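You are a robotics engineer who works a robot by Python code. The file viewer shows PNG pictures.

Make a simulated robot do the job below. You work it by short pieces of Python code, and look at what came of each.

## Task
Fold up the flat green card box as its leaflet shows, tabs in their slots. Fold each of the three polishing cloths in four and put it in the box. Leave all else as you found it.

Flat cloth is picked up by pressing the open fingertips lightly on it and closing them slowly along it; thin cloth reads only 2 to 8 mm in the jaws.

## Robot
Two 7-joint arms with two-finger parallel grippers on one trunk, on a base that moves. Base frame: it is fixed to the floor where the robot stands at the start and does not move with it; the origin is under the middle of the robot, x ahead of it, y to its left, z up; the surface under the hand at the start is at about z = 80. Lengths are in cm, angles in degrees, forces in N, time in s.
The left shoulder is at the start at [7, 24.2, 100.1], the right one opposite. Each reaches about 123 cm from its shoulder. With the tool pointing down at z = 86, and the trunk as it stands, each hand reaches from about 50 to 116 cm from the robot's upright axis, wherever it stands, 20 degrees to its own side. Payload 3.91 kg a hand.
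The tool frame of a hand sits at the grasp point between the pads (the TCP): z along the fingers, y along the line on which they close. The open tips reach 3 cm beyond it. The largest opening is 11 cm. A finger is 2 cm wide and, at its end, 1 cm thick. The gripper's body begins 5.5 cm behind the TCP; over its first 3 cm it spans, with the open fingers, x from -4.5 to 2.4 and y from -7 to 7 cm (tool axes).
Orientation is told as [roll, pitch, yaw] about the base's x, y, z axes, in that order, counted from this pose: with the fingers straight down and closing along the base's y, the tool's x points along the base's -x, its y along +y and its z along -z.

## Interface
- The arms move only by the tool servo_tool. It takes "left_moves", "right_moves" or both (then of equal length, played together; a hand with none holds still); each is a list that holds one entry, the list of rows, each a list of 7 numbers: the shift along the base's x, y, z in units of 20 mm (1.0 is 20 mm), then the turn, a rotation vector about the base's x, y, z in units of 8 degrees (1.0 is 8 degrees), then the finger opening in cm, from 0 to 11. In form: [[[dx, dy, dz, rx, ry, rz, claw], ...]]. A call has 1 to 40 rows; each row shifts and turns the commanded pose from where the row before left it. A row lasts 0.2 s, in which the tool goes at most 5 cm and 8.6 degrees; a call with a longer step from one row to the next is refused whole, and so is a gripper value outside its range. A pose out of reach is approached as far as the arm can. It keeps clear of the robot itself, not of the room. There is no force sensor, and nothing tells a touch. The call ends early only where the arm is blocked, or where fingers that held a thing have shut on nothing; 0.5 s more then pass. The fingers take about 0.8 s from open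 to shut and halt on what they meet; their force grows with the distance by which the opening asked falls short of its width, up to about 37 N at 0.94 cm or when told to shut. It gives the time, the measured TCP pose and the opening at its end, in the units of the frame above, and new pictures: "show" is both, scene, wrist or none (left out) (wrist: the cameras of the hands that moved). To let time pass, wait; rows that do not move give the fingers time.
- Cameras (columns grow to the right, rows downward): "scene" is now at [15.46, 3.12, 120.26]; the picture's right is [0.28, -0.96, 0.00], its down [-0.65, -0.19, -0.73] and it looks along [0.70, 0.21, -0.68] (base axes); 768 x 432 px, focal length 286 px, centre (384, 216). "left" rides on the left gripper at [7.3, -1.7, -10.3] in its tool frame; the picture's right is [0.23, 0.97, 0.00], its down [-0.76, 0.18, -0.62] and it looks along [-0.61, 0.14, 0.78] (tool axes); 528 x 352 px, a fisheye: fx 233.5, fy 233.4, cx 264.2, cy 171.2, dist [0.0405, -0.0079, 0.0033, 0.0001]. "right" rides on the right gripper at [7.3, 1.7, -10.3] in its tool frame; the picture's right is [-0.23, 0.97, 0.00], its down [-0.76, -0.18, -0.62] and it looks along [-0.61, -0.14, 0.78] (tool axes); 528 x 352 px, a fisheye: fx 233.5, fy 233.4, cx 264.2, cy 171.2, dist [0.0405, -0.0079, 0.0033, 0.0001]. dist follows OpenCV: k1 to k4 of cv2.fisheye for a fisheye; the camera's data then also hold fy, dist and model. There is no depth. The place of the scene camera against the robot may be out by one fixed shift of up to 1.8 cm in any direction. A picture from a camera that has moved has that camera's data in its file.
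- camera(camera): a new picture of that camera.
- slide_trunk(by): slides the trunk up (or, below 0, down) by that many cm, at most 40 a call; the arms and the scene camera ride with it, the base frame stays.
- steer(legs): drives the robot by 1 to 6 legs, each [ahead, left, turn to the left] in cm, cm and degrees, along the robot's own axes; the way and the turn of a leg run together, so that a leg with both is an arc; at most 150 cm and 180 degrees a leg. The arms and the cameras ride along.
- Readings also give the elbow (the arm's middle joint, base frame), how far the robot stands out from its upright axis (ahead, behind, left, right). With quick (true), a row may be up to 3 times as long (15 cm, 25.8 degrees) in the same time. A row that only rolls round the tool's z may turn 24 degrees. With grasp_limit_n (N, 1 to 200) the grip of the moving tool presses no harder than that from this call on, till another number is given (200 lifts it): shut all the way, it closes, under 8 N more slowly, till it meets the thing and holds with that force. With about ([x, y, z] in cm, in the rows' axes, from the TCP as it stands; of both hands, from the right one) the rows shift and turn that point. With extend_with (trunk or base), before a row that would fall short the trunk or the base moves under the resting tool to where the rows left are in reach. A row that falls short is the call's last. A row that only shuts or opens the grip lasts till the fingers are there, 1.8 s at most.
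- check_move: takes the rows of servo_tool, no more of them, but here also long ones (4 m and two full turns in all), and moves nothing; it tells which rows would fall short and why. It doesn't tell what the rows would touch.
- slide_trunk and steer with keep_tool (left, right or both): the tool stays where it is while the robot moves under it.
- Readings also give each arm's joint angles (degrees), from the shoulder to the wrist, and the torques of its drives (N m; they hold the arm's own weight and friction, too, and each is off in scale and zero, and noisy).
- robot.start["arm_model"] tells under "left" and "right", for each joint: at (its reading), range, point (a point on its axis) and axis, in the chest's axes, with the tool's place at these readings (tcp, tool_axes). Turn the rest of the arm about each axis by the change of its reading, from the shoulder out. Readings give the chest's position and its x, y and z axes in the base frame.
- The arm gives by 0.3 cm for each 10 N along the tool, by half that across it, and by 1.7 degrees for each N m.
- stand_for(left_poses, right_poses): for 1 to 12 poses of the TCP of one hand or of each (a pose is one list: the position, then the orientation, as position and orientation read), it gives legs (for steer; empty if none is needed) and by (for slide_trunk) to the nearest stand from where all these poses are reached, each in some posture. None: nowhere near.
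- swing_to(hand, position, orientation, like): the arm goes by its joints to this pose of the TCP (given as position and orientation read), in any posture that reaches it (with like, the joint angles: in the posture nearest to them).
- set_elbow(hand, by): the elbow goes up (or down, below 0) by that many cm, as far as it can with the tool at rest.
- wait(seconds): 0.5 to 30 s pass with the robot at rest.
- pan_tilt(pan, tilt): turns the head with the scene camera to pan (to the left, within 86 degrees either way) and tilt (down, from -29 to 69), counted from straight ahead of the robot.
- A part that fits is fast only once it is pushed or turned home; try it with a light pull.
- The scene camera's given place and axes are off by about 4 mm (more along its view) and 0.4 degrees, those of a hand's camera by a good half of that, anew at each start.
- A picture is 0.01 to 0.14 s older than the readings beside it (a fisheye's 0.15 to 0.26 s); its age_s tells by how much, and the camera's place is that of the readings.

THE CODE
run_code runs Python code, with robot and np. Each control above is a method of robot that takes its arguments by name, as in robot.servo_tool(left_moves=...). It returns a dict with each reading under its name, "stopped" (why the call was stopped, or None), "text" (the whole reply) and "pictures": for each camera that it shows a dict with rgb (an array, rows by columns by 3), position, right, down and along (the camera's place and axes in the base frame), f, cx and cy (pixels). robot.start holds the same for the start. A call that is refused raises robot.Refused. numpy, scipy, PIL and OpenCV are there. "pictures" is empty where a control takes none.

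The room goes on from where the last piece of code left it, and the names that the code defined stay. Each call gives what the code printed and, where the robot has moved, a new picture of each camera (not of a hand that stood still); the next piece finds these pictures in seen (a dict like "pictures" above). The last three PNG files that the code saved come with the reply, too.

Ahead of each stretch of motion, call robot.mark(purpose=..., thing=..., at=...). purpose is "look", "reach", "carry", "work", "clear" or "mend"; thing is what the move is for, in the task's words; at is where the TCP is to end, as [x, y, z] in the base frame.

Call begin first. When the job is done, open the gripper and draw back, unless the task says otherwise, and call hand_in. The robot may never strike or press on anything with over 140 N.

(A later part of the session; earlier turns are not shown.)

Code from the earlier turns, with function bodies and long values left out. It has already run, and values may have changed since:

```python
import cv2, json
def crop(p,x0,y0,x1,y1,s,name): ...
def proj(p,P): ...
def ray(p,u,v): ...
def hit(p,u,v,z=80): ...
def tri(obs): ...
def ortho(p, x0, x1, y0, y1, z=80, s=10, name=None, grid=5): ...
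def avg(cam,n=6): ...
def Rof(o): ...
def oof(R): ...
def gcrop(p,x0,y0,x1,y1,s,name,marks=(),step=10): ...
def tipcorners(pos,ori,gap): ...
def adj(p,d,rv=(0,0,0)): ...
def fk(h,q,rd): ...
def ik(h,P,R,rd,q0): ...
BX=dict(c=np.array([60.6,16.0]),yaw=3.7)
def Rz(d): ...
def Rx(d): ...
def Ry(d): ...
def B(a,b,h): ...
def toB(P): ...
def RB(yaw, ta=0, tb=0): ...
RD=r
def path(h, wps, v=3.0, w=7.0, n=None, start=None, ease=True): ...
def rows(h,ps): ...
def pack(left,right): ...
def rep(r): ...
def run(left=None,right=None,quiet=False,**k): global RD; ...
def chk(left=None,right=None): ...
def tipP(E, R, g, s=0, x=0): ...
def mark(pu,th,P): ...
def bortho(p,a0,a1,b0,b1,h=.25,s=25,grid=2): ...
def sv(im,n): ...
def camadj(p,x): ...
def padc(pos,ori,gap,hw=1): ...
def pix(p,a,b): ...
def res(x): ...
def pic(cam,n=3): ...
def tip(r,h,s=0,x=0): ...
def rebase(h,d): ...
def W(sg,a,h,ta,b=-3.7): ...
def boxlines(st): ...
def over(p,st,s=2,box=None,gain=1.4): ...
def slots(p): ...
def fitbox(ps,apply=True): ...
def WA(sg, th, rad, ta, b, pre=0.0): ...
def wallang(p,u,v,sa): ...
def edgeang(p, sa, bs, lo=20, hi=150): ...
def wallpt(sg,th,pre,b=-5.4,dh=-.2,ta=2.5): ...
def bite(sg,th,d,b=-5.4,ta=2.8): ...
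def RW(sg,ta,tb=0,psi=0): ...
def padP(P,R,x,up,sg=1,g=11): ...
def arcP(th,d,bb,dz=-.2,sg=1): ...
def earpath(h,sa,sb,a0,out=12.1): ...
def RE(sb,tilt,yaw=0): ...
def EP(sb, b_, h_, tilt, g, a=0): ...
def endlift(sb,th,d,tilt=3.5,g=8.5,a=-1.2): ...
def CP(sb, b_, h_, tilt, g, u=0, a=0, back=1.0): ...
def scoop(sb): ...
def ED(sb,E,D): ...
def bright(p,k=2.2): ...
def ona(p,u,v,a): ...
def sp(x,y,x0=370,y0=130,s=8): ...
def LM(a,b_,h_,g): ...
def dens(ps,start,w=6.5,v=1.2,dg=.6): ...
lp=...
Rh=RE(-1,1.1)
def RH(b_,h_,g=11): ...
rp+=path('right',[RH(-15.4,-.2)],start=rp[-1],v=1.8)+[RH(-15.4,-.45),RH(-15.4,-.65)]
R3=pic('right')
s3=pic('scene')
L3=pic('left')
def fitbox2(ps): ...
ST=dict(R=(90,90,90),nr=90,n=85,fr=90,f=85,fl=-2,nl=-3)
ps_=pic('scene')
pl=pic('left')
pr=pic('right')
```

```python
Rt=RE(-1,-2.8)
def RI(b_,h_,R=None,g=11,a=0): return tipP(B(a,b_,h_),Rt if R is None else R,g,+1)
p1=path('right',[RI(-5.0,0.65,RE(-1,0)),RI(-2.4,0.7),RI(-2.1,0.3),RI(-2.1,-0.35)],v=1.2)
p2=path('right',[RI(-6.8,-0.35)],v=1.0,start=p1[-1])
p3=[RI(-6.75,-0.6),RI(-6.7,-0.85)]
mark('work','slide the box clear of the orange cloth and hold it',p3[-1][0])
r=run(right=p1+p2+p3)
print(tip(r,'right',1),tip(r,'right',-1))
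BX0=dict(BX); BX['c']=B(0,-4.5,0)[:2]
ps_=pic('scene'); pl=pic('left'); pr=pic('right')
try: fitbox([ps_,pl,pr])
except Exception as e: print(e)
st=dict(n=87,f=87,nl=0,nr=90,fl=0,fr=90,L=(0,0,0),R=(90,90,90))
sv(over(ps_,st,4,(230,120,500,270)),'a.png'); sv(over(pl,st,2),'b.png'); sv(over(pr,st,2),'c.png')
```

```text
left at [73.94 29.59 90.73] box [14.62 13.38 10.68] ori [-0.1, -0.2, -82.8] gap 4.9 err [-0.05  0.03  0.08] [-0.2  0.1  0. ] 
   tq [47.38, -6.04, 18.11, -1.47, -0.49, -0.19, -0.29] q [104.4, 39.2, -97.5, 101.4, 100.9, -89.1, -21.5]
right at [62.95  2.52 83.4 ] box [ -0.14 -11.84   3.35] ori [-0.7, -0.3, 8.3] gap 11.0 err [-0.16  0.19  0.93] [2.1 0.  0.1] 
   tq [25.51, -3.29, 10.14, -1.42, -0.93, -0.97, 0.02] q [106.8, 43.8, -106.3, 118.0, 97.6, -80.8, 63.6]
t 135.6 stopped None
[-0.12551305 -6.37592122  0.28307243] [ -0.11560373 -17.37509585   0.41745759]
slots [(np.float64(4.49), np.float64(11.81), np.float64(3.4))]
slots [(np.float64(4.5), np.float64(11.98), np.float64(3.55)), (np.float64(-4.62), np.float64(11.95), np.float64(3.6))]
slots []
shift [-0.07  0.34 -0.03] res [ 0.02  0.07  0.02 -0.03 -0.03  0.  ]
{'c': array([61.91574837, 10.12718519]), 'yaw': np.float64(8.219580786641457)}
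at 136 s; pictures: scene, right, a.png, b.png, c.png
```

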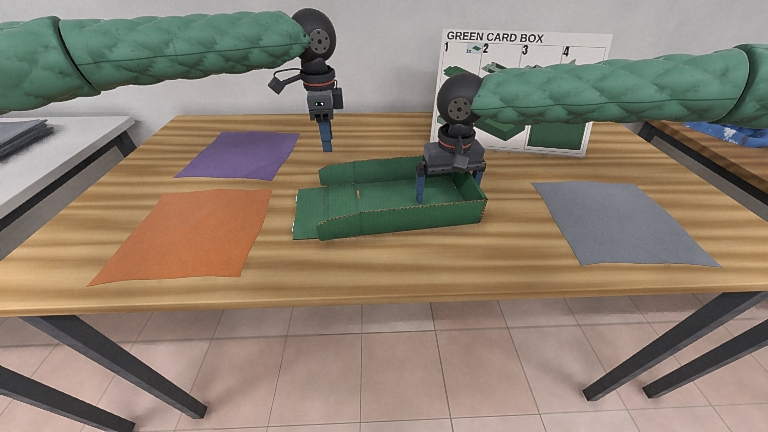

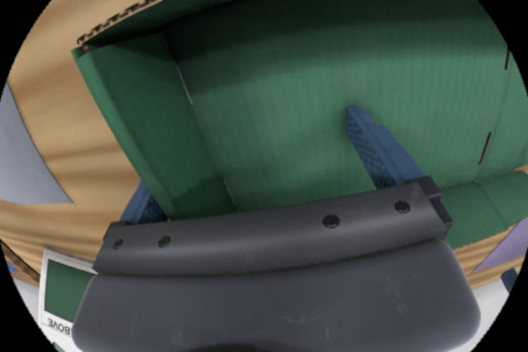

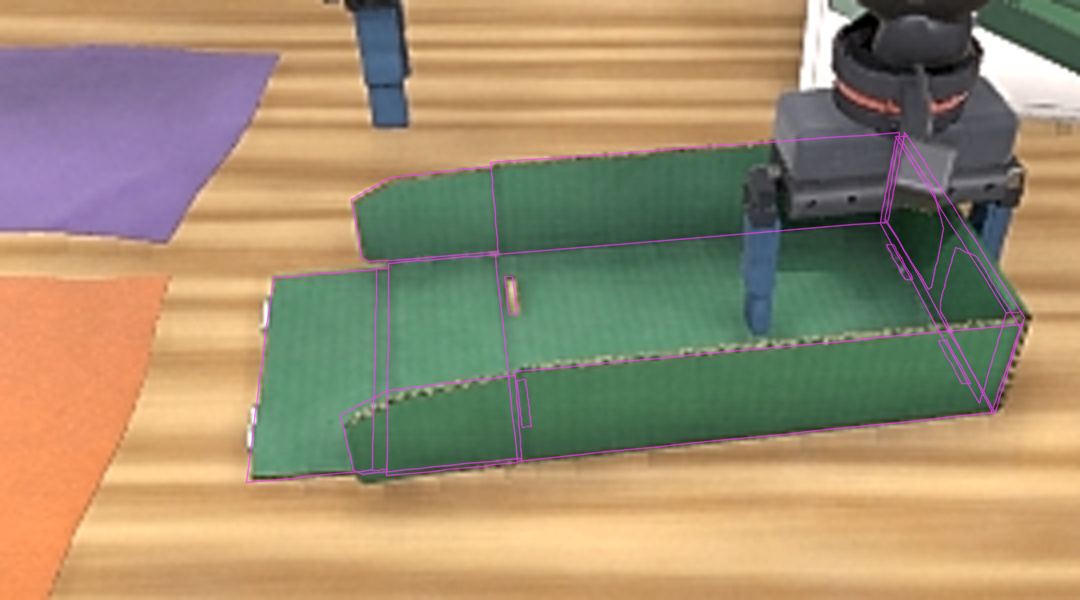

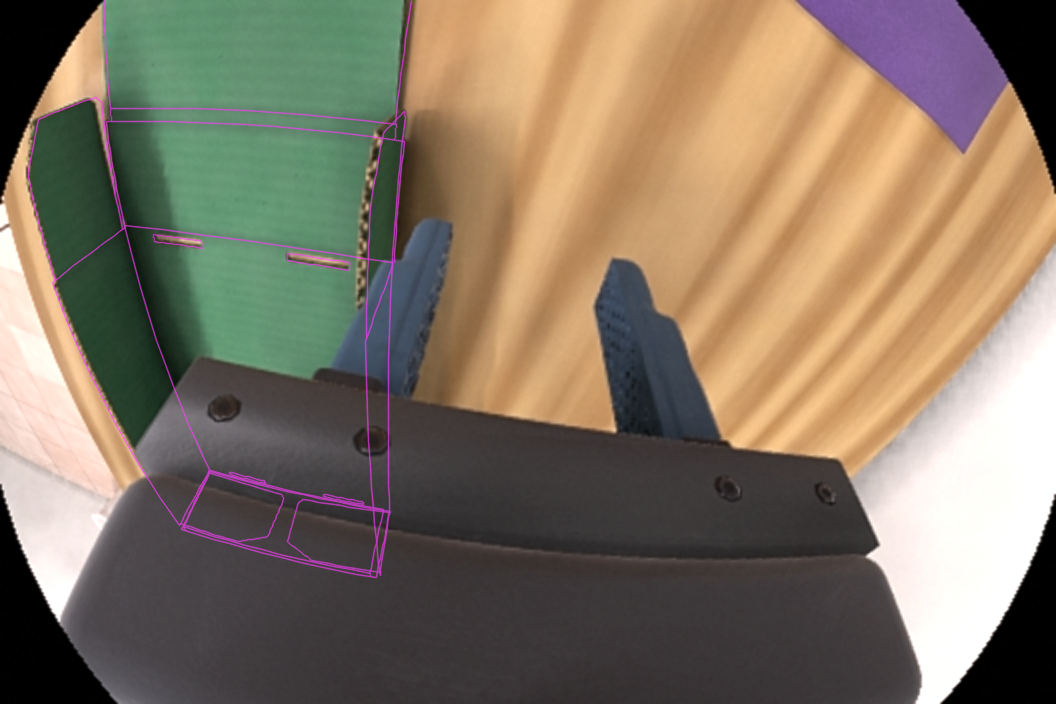

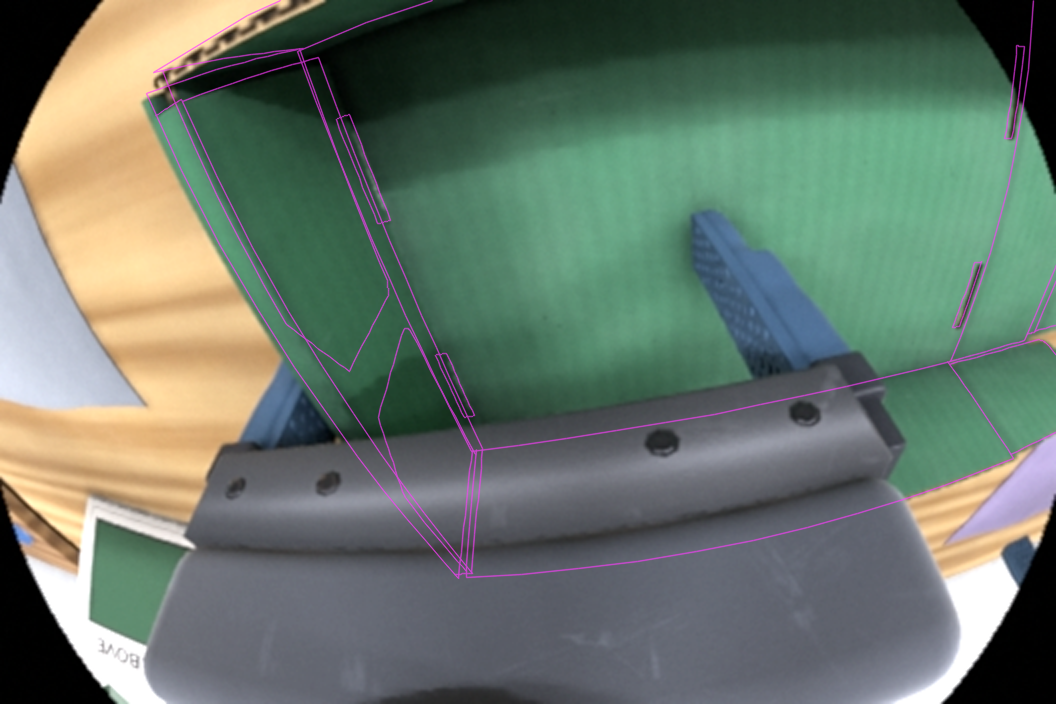

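```python
RL=RB(-90)
def EW(sa,i,o,b_,z): return tipP(B(sa*(i+o)/2,b_,z),RL,o-i)
EWP=[(11.8,16.8,17.3,3.3),(10.9,15.9,17.3,1.2),(9.8,14.8,17.3,1.0),(7.4,12.4,17.0,1.0),(6.1,11.1,15.8,1.0),(5.7,10.6,13.8,1.0),(5.6,10.5,11.8,1.0),(5.4,10.0,9.8,1.0),(5.3,9.7,8.3,1.0),(5.9,9.35,7.9,1.0)]
pf=path('left',[EW(1,*w) for w in EWP],v=1.9); pf+=[pf[-1]]
REL=[(5.5,10.2,9.5,2.8),(5.6,10.5,11.4,5.2),(5.6,10.6,13.5,8.2)]
pn=path('left',[EW(1,*w) for w in REL]+[EW(1,-2.5,2.5,16.5,9.0),EW(-1,10.5,15.5,17.3,8.2),EW(-1,12,17,17.3,6)]+[EW(-1,*w) for w in EWP],v=2.4,start=pf[-1])
print(len(pf),len(pn))
c=chk(left=pf)
```

```text
14 24
every row is in reach
at 136 s; pictures: scene
```

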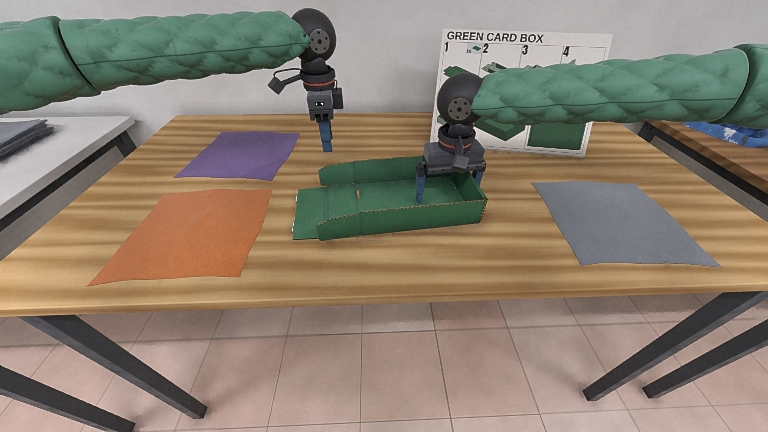

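```python
c=chk(left=pf+pn)
mark('work','fold the far left ear in',pf[-1][0])
r=run(left=pf,grasp_limit_n=8)
ps_=pic('scene'); pl=pic('left'); pr=pic('right')
st=dict(n=87,f=87,nl=0,nr=90,fl=150,fr=90,L=(0,0,0),R=(90,90,90))
sv(over(ps_,st,4,(230,120,500,270)),'a.png'); sv(over(pl,st,2),'b.png')
```

```text
every row is in reach
left at [68.31 19.08 84.14] box [7.61 7.95 4.09] ori [-0.3, -0.2, -82.0] gap 3.42 err [-0.02  0.04  0.09] [-0.2  0.3 -0.2] 
   tq [47.95, -5.58, 19.05, -1.05, -0.39, -0.25, -0.39] q [101.2, 31.9, -99.3, 106.8, 98.0, -83.8, -8.4]
right at [62.95  2.5  83.37] box [-0.07 -7.7   3.32] ori [-0.4, -0.2, 8.3] gap 11.0 err [-0.16  0.17  0.9 ] [2.4 0.1 0.1] 
   tq [27.25, -4.01, 10.16, -2.91, -0.95, -0.96, -0.09] q [106.7, 43.9, -106.1, 117.9, 97.8, -80.7, 63.5]
t 138.8 stopped None
at 139 s; pictures: scene, left, a.png, b.png
```

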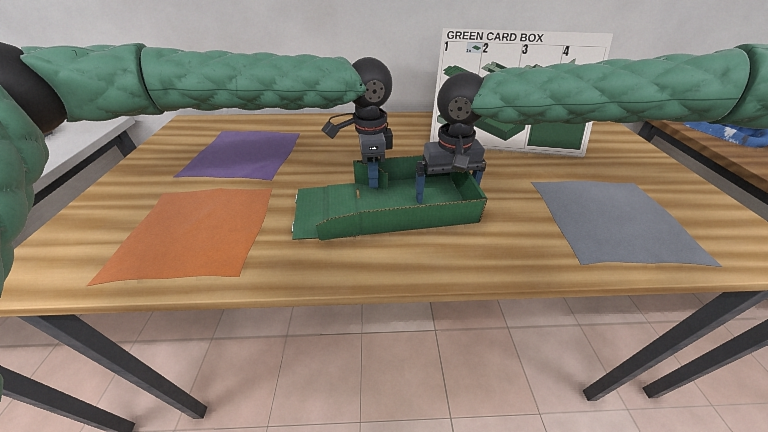

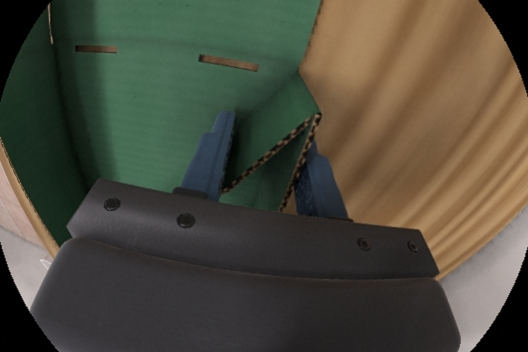

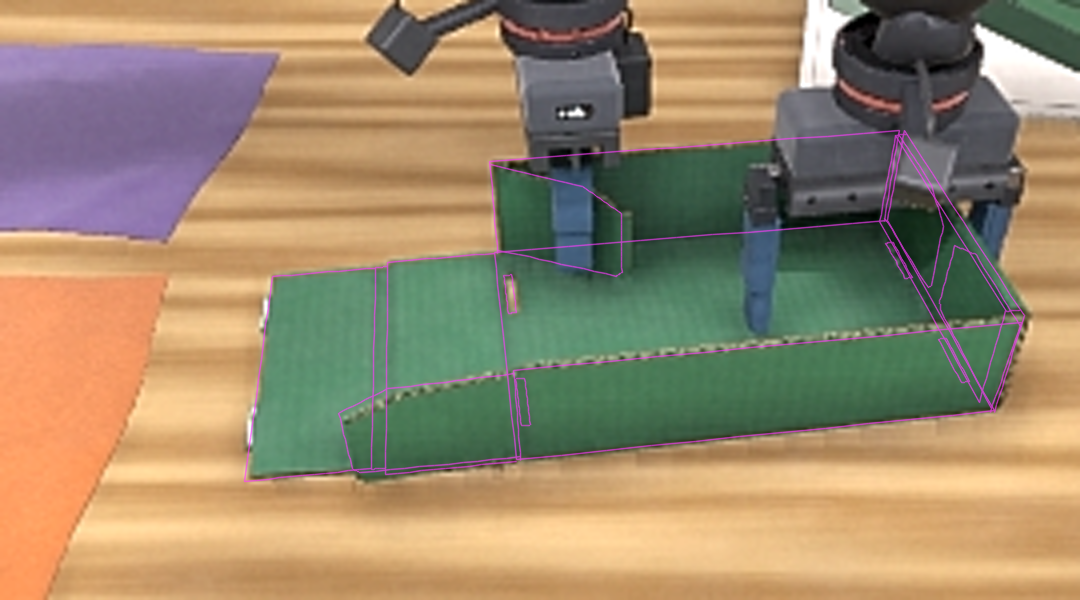

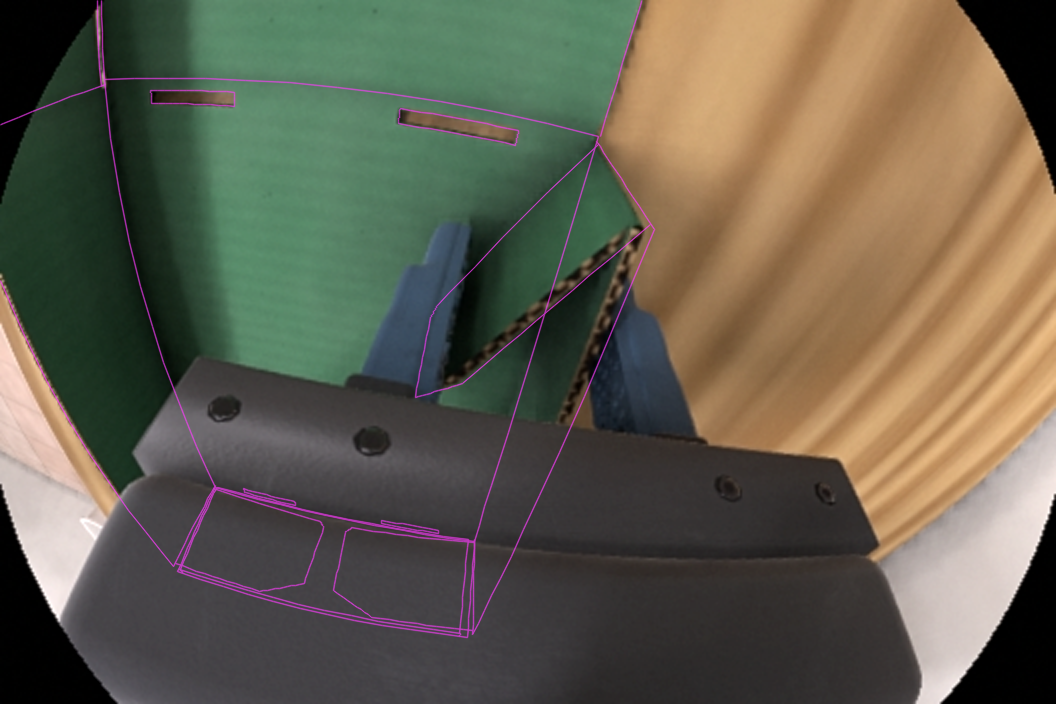

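```python
pn=path('left',[EW(1,*w) for w in REL]+[EW(1,-2.5,2.5,16.5,9.0),EW(-1,10.5,15.5,17.3,8.2),EW(-1,12,17,17.3,6)]+[EW(-1,*w) for w in EWP[:3]],v=3.0)
pn=pn+path('left',[EW(-1,*w) for w in EWP[3:]],v=1.9,start=pn[-1],ease=False); pn+=[pn[-1]]
print(len(pn)); print(np.round([np.r_[toB(p[0]),p[2]] for p in pn],1))
c=chk(left=pn)
```

```text
23
[[  7.8   8.8   5.    4.3]
 [  8.   10.4   6.9   4.8]
 [  8.1  12.2   9.4   4.9]
 [  8.   13.7  11.3   5. ]
 [  6.1  14.8  11.7   5. ]
 [  2.7  15.9  11.9   5. ]
 [ -0.5  16.6  12.    5. ]
 [ -3.6  16.9  12.    5. ]
 [ -6.8  17.1  11.8   5. ]
 [ -9.8  17.2  11.6   5. ]
 [-12.4  17.3  11.3   5. ]
 [-14.4  17.3   9.6   5. ]
 [-14.3  17.3   6.7   5. ]
 [-13.5  17.3   4.3   5. ]
 [-12.3  17.3   4.    5. ]
 [-10.5  17.1   4.    5. ]
 [ -8.9  16.3   4.    5. ]
 [ -8.3  14.7   4.    4.9]
 [ -8.1  12.9   4.    4.9]
 [ -7.9  11.1   4.    4.8]
 [ -7.6   9.3   4.    4.6]
 [ -7.6   7.9   4.    3.4]
 [ -7.6   7.9   4.    3.4]]
every row is in reach
at 139 s; pictures: scene
```

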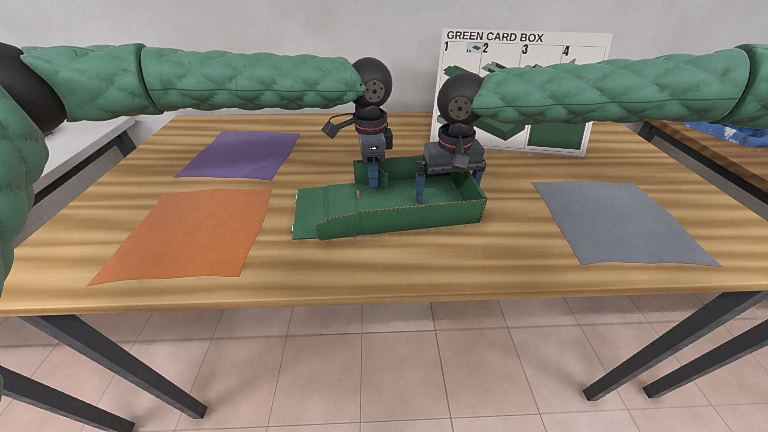

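```python
pn=pn[:15]; pn=pn+path('left',[EW(-1,*w) for w in EWP[3:]],v=1.9,start=pn[-1],ease=False,n=8); pn+=[pn[-1]]
mark('work','fold the near left ear in',pn[-1][0])
r=run(left=pn)
ps_=pic('scene'); pl=pic('left'); pr=pic('right')
st=dict(n=87,f=87,nl=150,nr=90,fl=80,fr=90,L=(0,0,0),R=(90,90,90))
sv(over(ps_,st,4,(230,120,500,270)),'a.png'); sv(over(pl,st,2),'b.png')
```

```text
left at [53.23 16.91 84.09] box [-7.63  7.95  4.04] ori [-0.2, 0.2, -81.9] gap 3.62 err [-0.01  0.05  0.04] [ 0.2  0.2 -0.1] 
   tq [42.11, -4.3, 16.79, -0.59, -0.19, -0.42, -0.46] q [103.1, 32.6, -99.1, 124.7, 97.8, -82.3, 8.8]
right at [62.96  2.5  83.37] box [-0.06 -7.7   3.32] ori [-0.4, -0.2, 8.3] gap 11.0 err [-0.15  0.17  0.9 ] [2.4 0.1 0.1] 
   tq [25.71, -2.07, 9.69, -1.88, -1.05, -0.8, -0.02] q [106.7, 43.9, -106.2, 117.9, 97.8, -80.7, 63.5]
t 144.7 stopped None
at 145 s; pictures: scene, left, a.png, b.png
```

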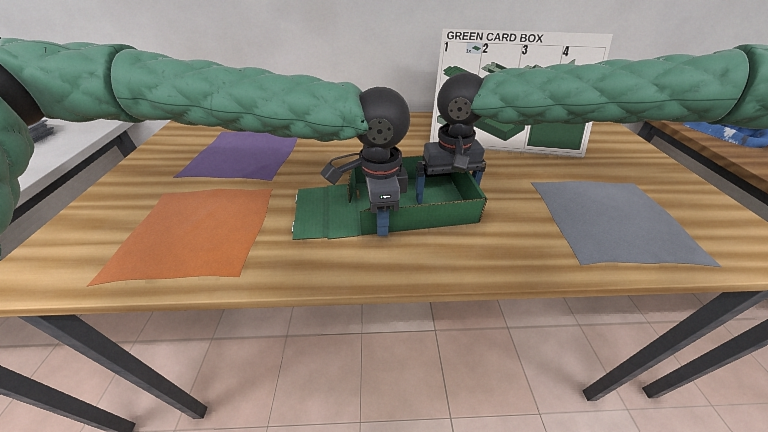

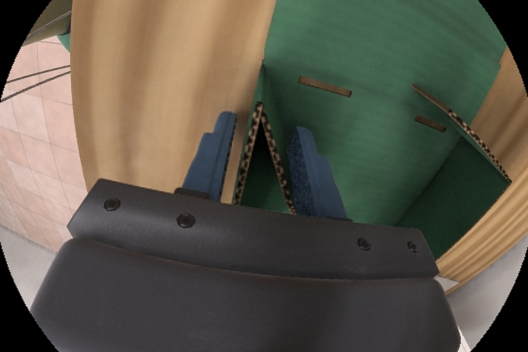

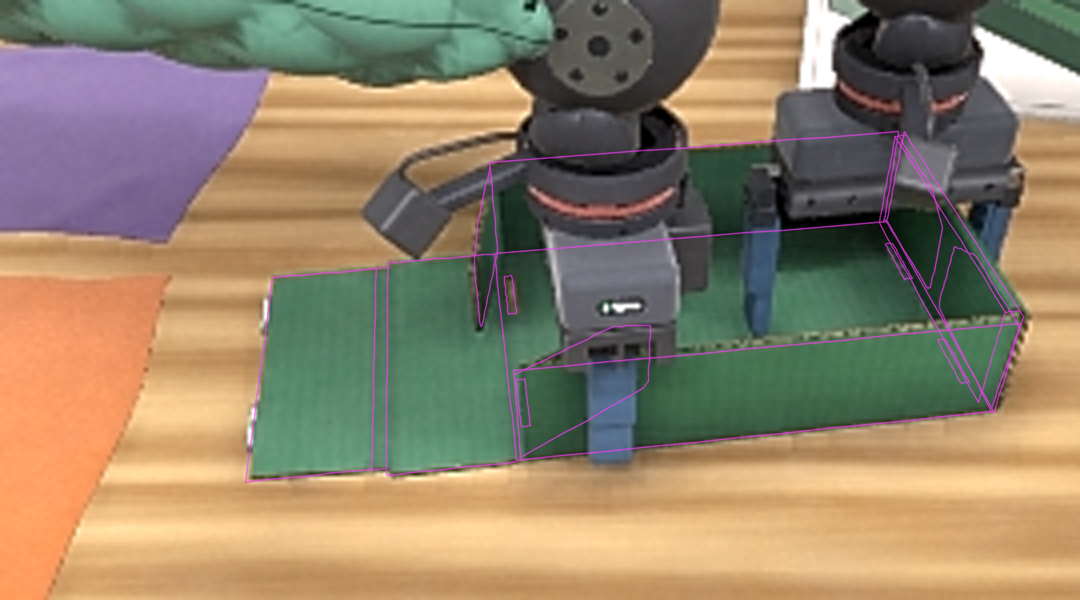

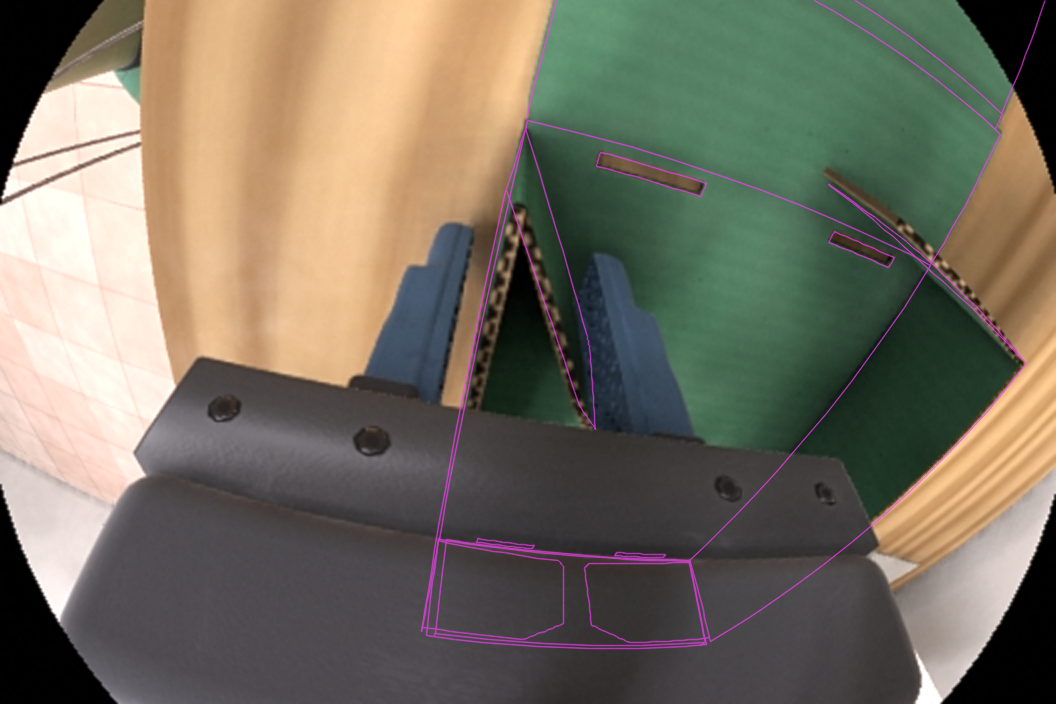

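```python
w=[EW(-1,*x) for x in REL]
hov=EP(1,26.0,2.0,3.5,8.5,-1.2)
mid=tipP(B(-5,18.0,8.0),RB(-55,0,-1),6.5)
p=path('left',w,v=2.6,ease=False)
p+=path('left',[mid,tipP(B(-2,21.3,4.6),RB(-15,0,-3),8.3),hov],v=3,w=8.2,start=p[-1],ease=False)
print(len(p)); chk(left=p)
mark('reach','free edge of the left end flap',hov[0])
r=run(left=p,grasp_limit_n=200)
ps_=pic('scene'); pl=pic('left'); pr=pic('right')
try: fitbox([ps_,pl,pr],False)
except Exception as e: print(e)
st=dict(n=87,f=87,nl=80,nr=90,fl=80,fr=90,L=(0,0,0),R=(90,90,90))
sv(over(ps_,st,4,(230,120,500,270)),'a.png'); sv(over(pl,st,2),'b.png'); sv(bortho(pl,-10,10,14,32,s=40,grid=1),'c.png')
```

```text
15
every row is in reach
left at [57.59 31.74 85.34] box [-1.19 22.01  5.29] ori [-3.5, 0.0, 8.1] gap 8.45 err [-0.    0.07  0.04] [-0.   0.  -0.1] 
   tq [36.7, -8.7, 16.74, -0.99, -0.39, -0.1, -0.37] q [107.7, 49.8, -104.2, 125.4, 99.1, -79.5, 81.6]
right at [62.96  2.52 83.38] box [-0.05 -7.68  3.33] ori [-0.6, -0.2, 8.3] gap 10.97 err [-0.15  0.19  0.91] [2.2 0.1 0.1] 
   tq [25.19, -3.48, 13.43, -3.69, -0.93, -0.4, -0.1] q [106.7, 43.9, -106.2, 117.8, 97.8, -80.8, 63.4]
t 148.8 stopped None
slots [(np.float64(4.58), np.float64(11.49), np.float64(3.55))]
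slots []
slots []
shift [-0.01 -0.12 -0.01] res [0. 0.]
at 149 s; pictures: scene, left, a.png, b.png, c.png
```

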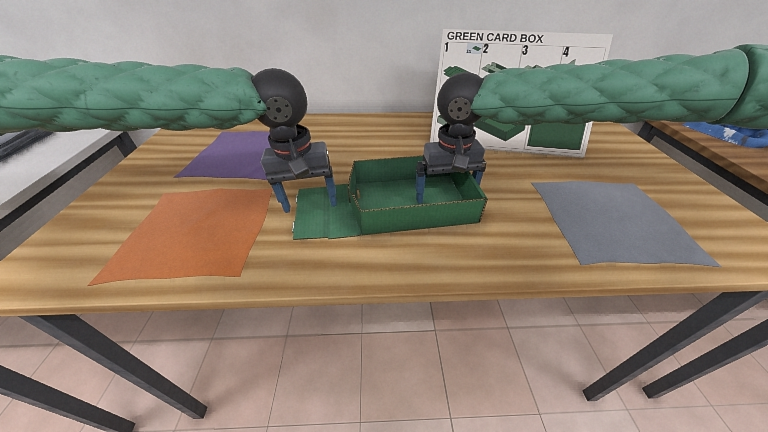

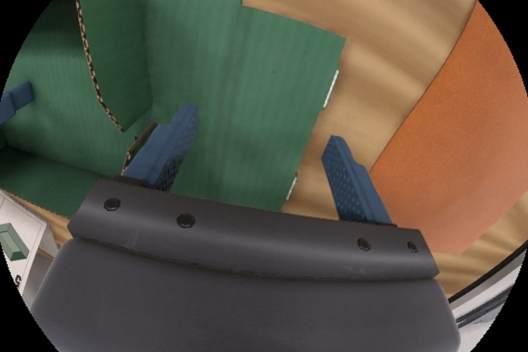

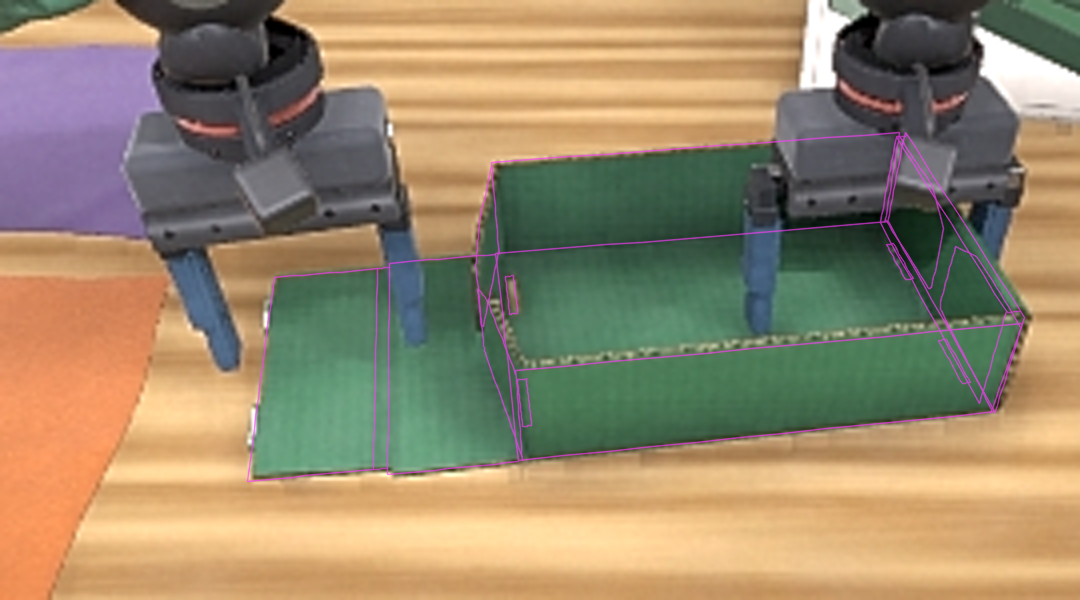

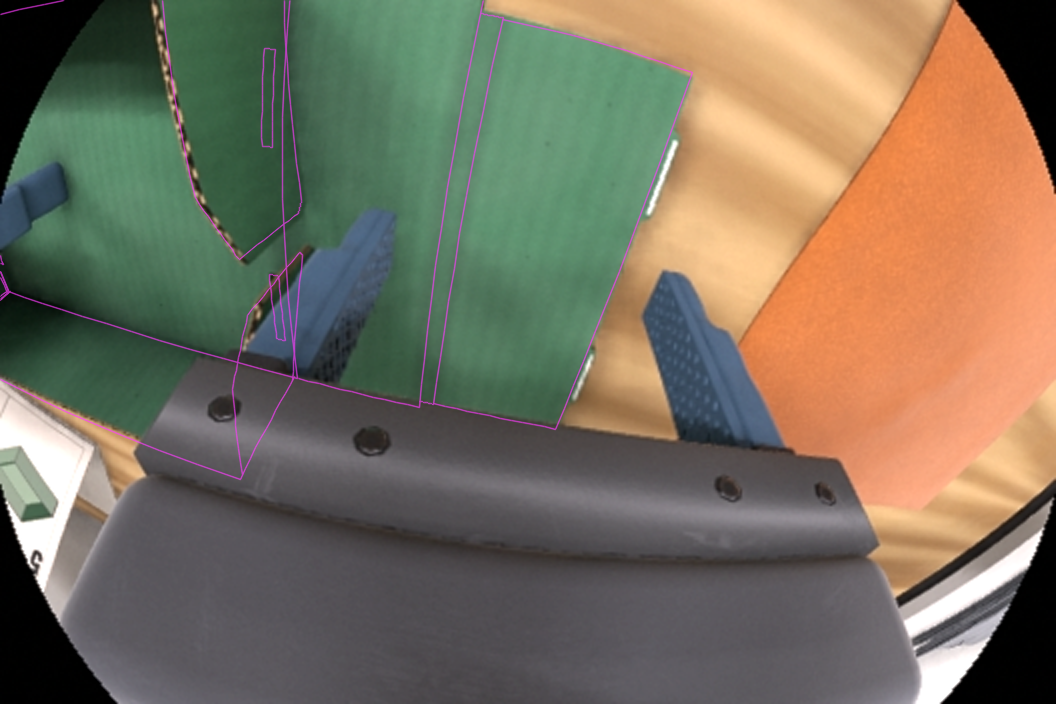

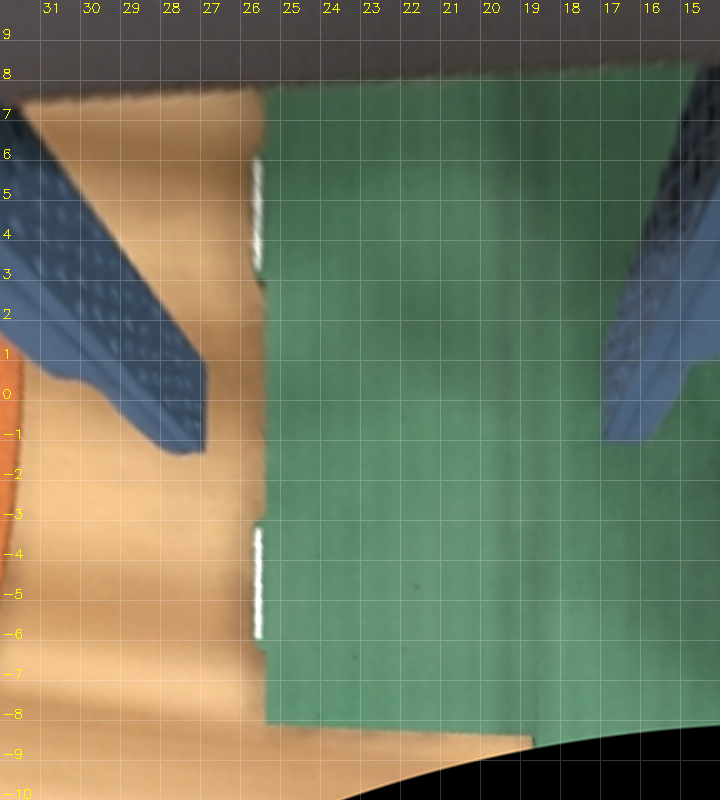

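```python
aE=-1.2
lp=[EP(1,b_,h_,3.5,8.5,aE) for b_,h_ in((25.95,1.1),(25.85,.2),(25.75,-.24),(25.4,-.24),(25.05,-.22),(24.85,-.2))]
mark('work','left end flap of the green card box: lift its edge',lp[-1][0])
r=run(lp,None); print(tip(r,'left',1),tip(r,'left',-1))
pl=pic('left'); sv(over(pl,st,2),'a.png')
```

```text
left at [57.73 30.88 83.23] box [-1.18 21.14  3.18] ori [-2.7, 0.0, 8.1] gap 8.6 err [-0.03  0.35  0.13] [ 0.8  0.1 -0.1] 
   tq [35.99, -14.61, 17.92, 0.53, 0.02, 2.44, -0.26] q [106.6, 48.2, -105.5, 125.0, 97.3, -78.6, 82.8]
right at [62.96  2.53 83.41] box [-0.05 -7.67  3.36] ori [-0.7, -0.1, 8.4] gap 10.95 err [-0.15  0.2   0.94] [2.1 0.2 0.2] 
   tq [26.04, -6.27, 12.88, -1.97, -0.79, 0.09, 0.04] q [106.7, 43.9, -106.3, 117.8, 97.7, -80.9, 63.3]
t 150.3 stopped None
[-1.16710903e+00  2.52919528e+01 -1.92273629e-02] [-1.18503796 16.70151856  0.38588811]
at 150 s; pictures: scene, left, a.png
```

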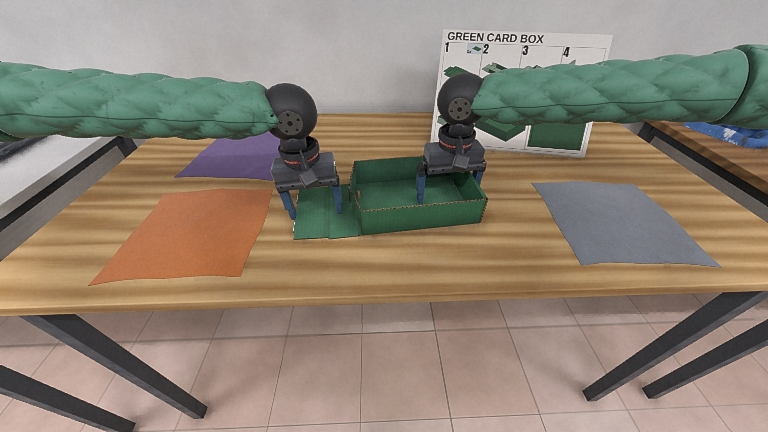

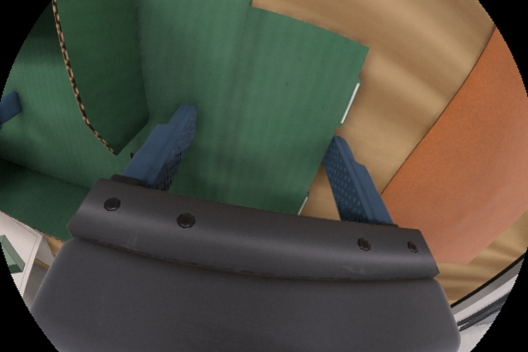

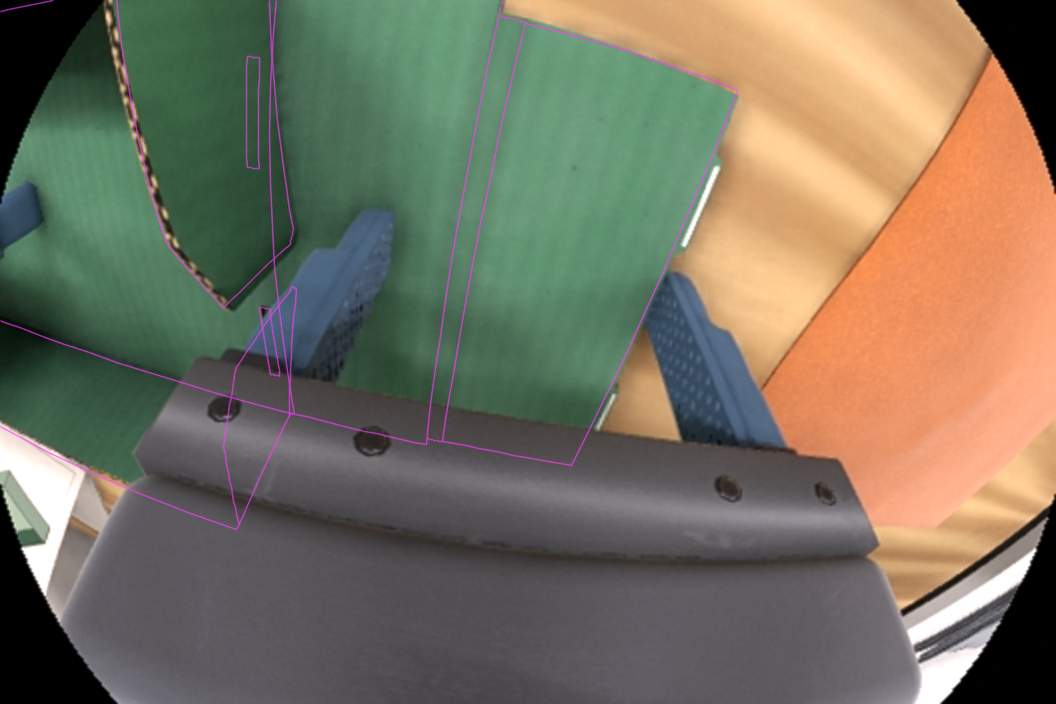

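```python
lp=[endlift(1,th,.52) for th in(1,2.5,5,9,14,19,24,28)]
mark('work','left end flap of the green card box: lift its edge',lp[-1][0])
r=run(lp,None); print(tip(r,'left',1),tip(r,'left',-1))
pl=pic('left'); ps_=pic('scene'); st.update(L=(0,14,14)); sv(over(pl,st,2),'a.png'); sv(over(ps_,st,6,(250,140,430,260)),'b.png')
```

```text
left at [57.85 30.11 86.23] box [-1.17 20.36  6.18] ori [-2.8, 0.1, 8.3] gap 8.57 err [-0.01  0.28  0.09] [0.7 0.2 0.1] 
   tq [38.6, -14.2, 17.79, 0.1, 0.05, 1.93, -0.36] q [108.8, 47.5, -104.3, 124.4, 100.3, -79.9, 82.9]
right at [62.98  2.48 83.4 ] box [-0.04 -7.72  3.35] ori [-0.8, -0.1, 8.4] gap 10.9 err [-0.13  0.15  0.93] [2.  0.2 0.2] 
   tq [25.54, -8.69, 11.18, -1.12, -0.75, 0.49, 0.11] q [106.7, 43.8, -106.3, 117.7, 97.8, -81.0, 63.3]
t 152.4 stopped None
[-1.17849252 24.49213159  2.97426521] [-1.16574753 15.93237245  3.3929071 ]
at 152 s; pictures: scene, left, a.png, b.png
```

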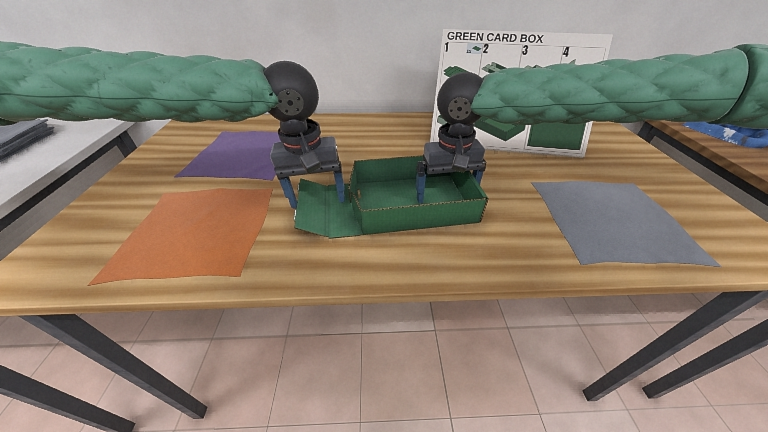

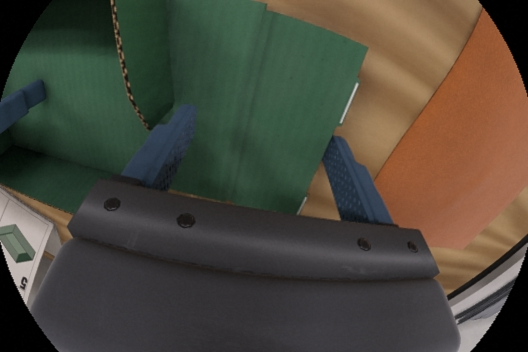

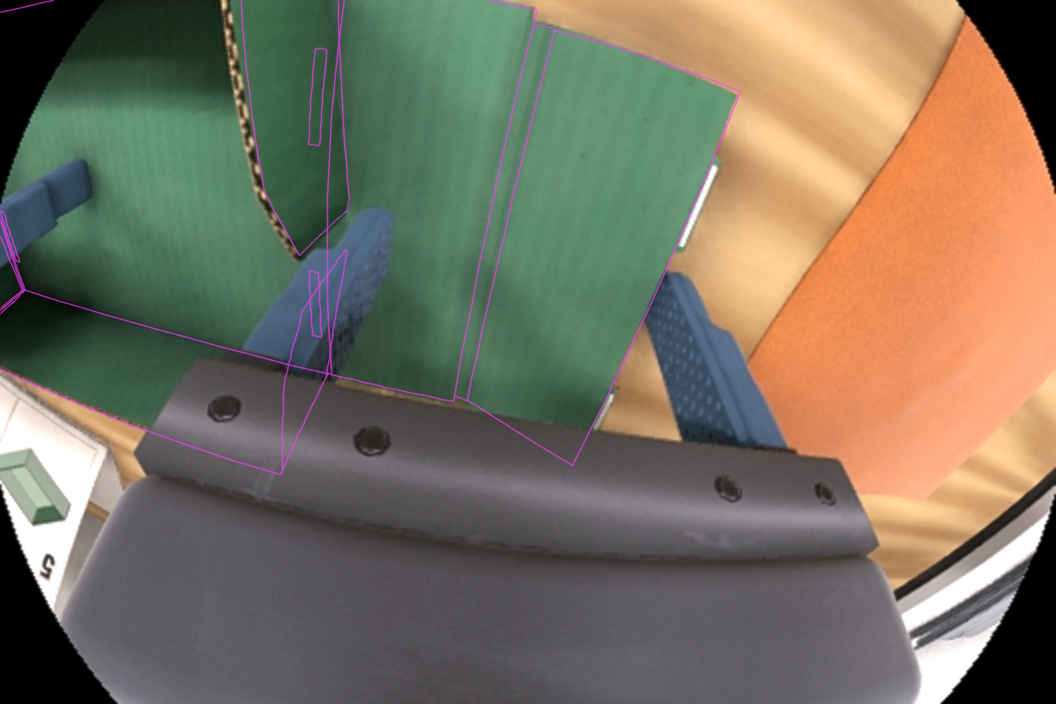

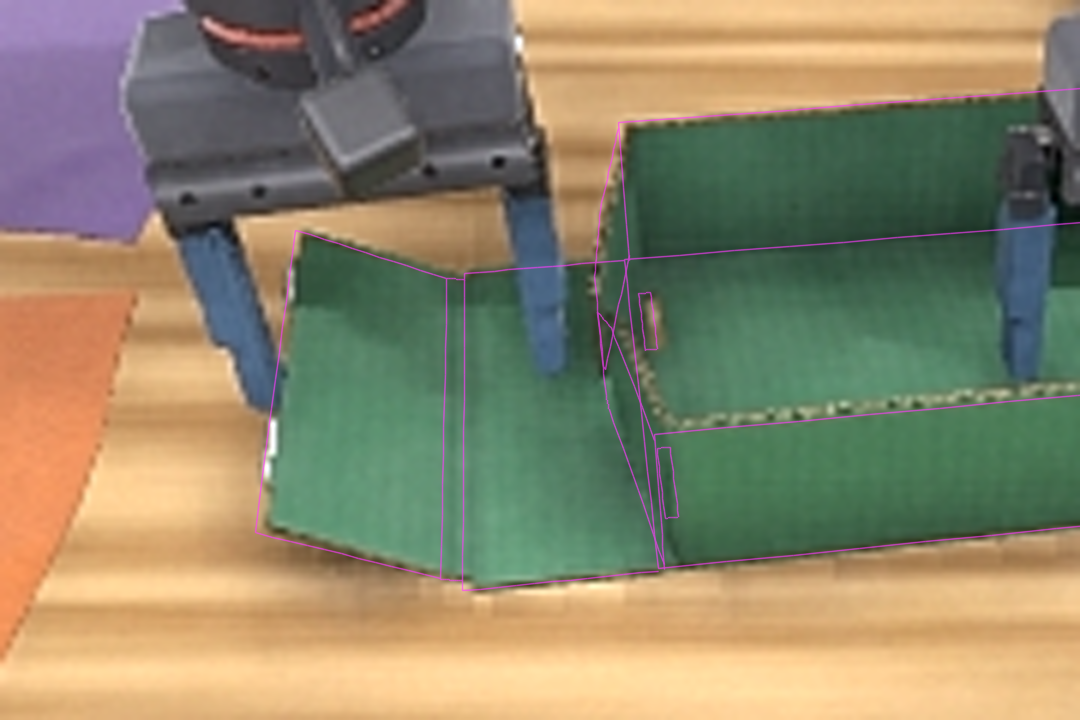

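```python
BX['c']=B(0,-.12,0)[:2]
lp=[endlift(1,21,.25),endlift(1,14,0),EP(1,25.9,1.65,5,6.8,-1.0),EP(1,26.6,2.05,6.5,4.5,-.7),EP(1,27.0,2.2,8,2.2,-.4),EP(1,27.2,2.1,9,0,-.1),CP(1,26.15,2.0,9,0),CP(1,26.05,1.25,9,0),CP(1,25.9,.55,9,0)]
mark('reach','under the raised edge of the left end flap',lp[-1][0])
r=run(lp,None); print(tip(r,'left',1),tip(r,'left',-1))
pl=pic('left'); ps_=pic('scene'); pr=pic('right'); st.update(L=(0,5,5)); sv(over(pl,st,2),'a.png'); sv(over(ps_,st,6,(250,140,430,260)),'b.png')
try: fitbox([ps_,pl,pr],False)
except Exception as e: print(e)
```

```text
left at [57.97 37.09 83.49] box [-0.05 27.37  3.44] ori [-8.9, 0.2, 7.9] gap 0.0 err [-0.05  0.01  0.08] [ 0.1  0.2 -0.3] 
   tq [34.12, -8.54, 17.07, 0.06, -0.39, -0.08, -0.27] q [105.8, 57.7, -104.6, 125.9, 98.3, -75.5, 74.3]
right at [63.03  2.39 83.41] box [-0.   -7.7   3.36] ori [-0.8, -0.2, 8.3] gap 10.9 err [-0.08  0.06  0.94] [2.  0.1 0.1] 
   tq [24.96, -8.5, 12.31, 0.93, -0.3, 0.89, -0.04] q [106.8, 43.9, -106.3, 117.7, 97.8, -81.1, 63.3]
t 154.7 stopped None
[-0.06335227 26.90588369  0.47613846] [-0.06335227 26.90588369  0.47613846]
slots [(np.float64(4.6), np.float64(11.27), np.float64(3.45))]
slots []
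slots []
shift [ 0.01 -0.34 -0.03] res [-0. -0.]
at 155 s; pictures: scene, left, a.png, b.png
```

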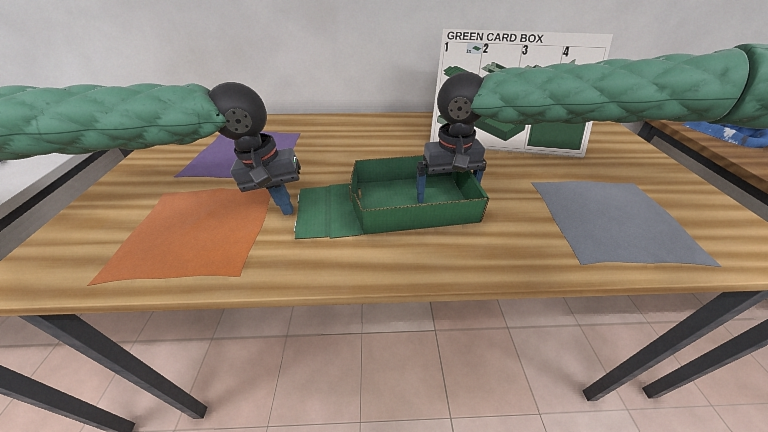

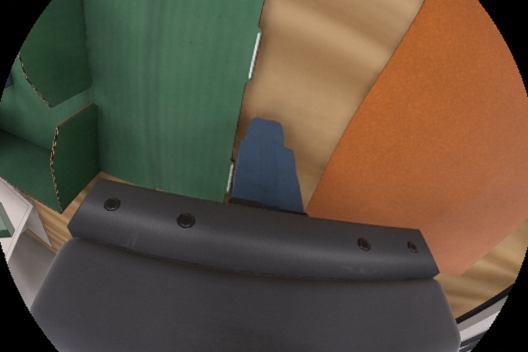

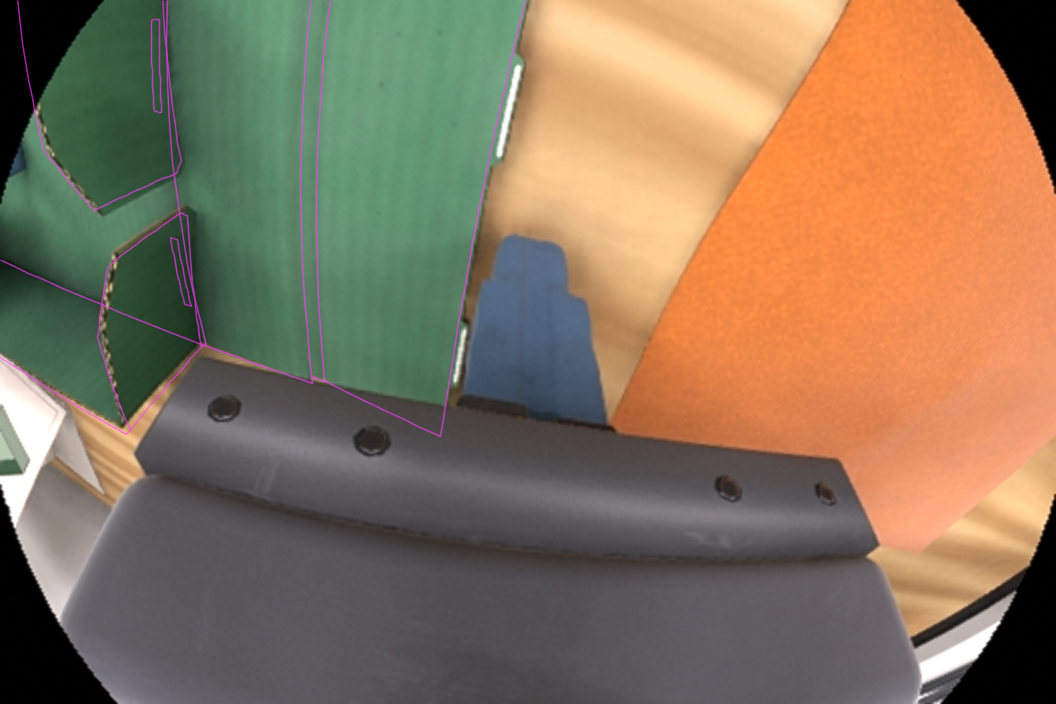

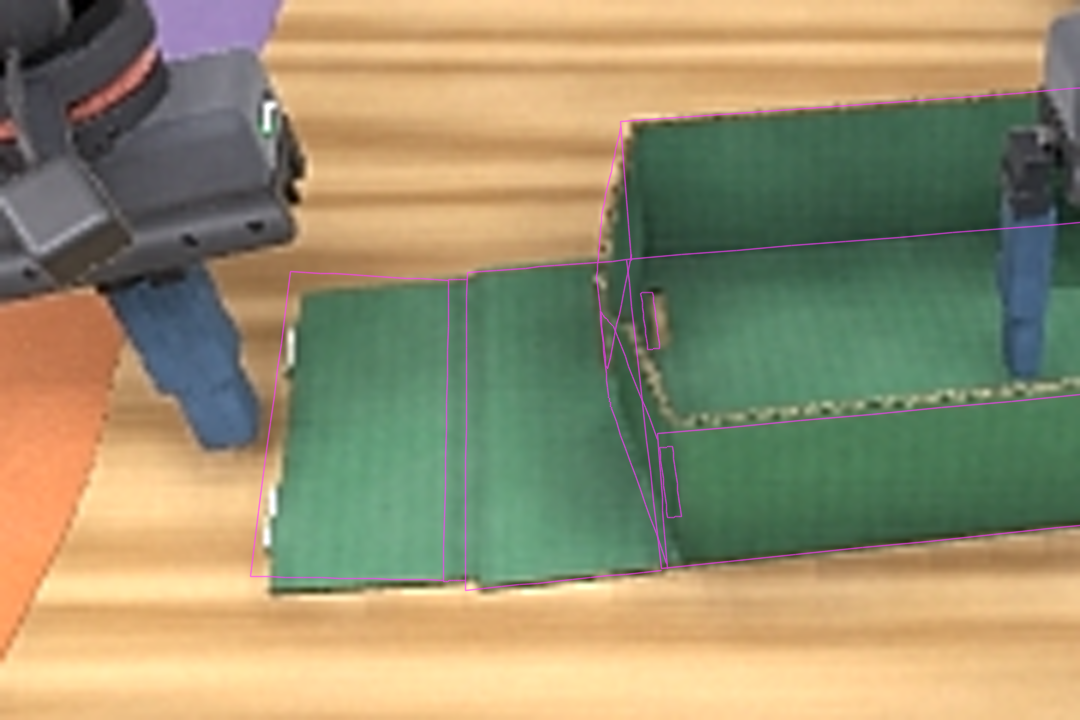

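```python
pl=pic('left',6); ps_=pic('scene',8); pr=pic('right',6)
gcrop(bright(ps_,1.3),285,175,345,245,12,'a.png',step=5)
gcrop(bright(pl,1.3),200,0,320,210,5,'b.png')
st.update(L=(0,0,0)); sv(over(pr,st,2),'c.png')
for h_ in (0.2,0.5,0.8,1.2):
    print(h_, np.round(proj(ps_,[B(8.1,25.25,h_),B(-8.1,25.25,h_)]),1).tolist(), np.round(proj(pl,[B(-4.6,25.55,h_),B(4.6,25.55,h_),B(-3.2,25.55,h_),B(-6,25.55,h_)]),1).tolist())
```

```text
0.2 [[298.6, 188.7], [292.1, 238.7]] [[258.2, 56.2], [232.5, 178.6], [253.0, 79.0], [263.9, 32.4]]
0.5 [[298.3, 187.7], [291.8, 237.7]] [[257.3, 57.0], [231.5, 181.0], [252.0, 80.3], [263.0, 32.7]]
0.8 [[298.1, 186.6], [291.5, 236.6]] [[256.3, 57.8], [230.5, 183.5], [251.0, 81.6], [262.1, 32.9]]
1.2 [[297.7, 185.2], [291.0, 235.1]] [[254.9, 59.0], [229.0, 186.9], [249.5, 83.4], [260.9, 33.3]]
at 155 s; pictures: a.png, b.png, c.png
```

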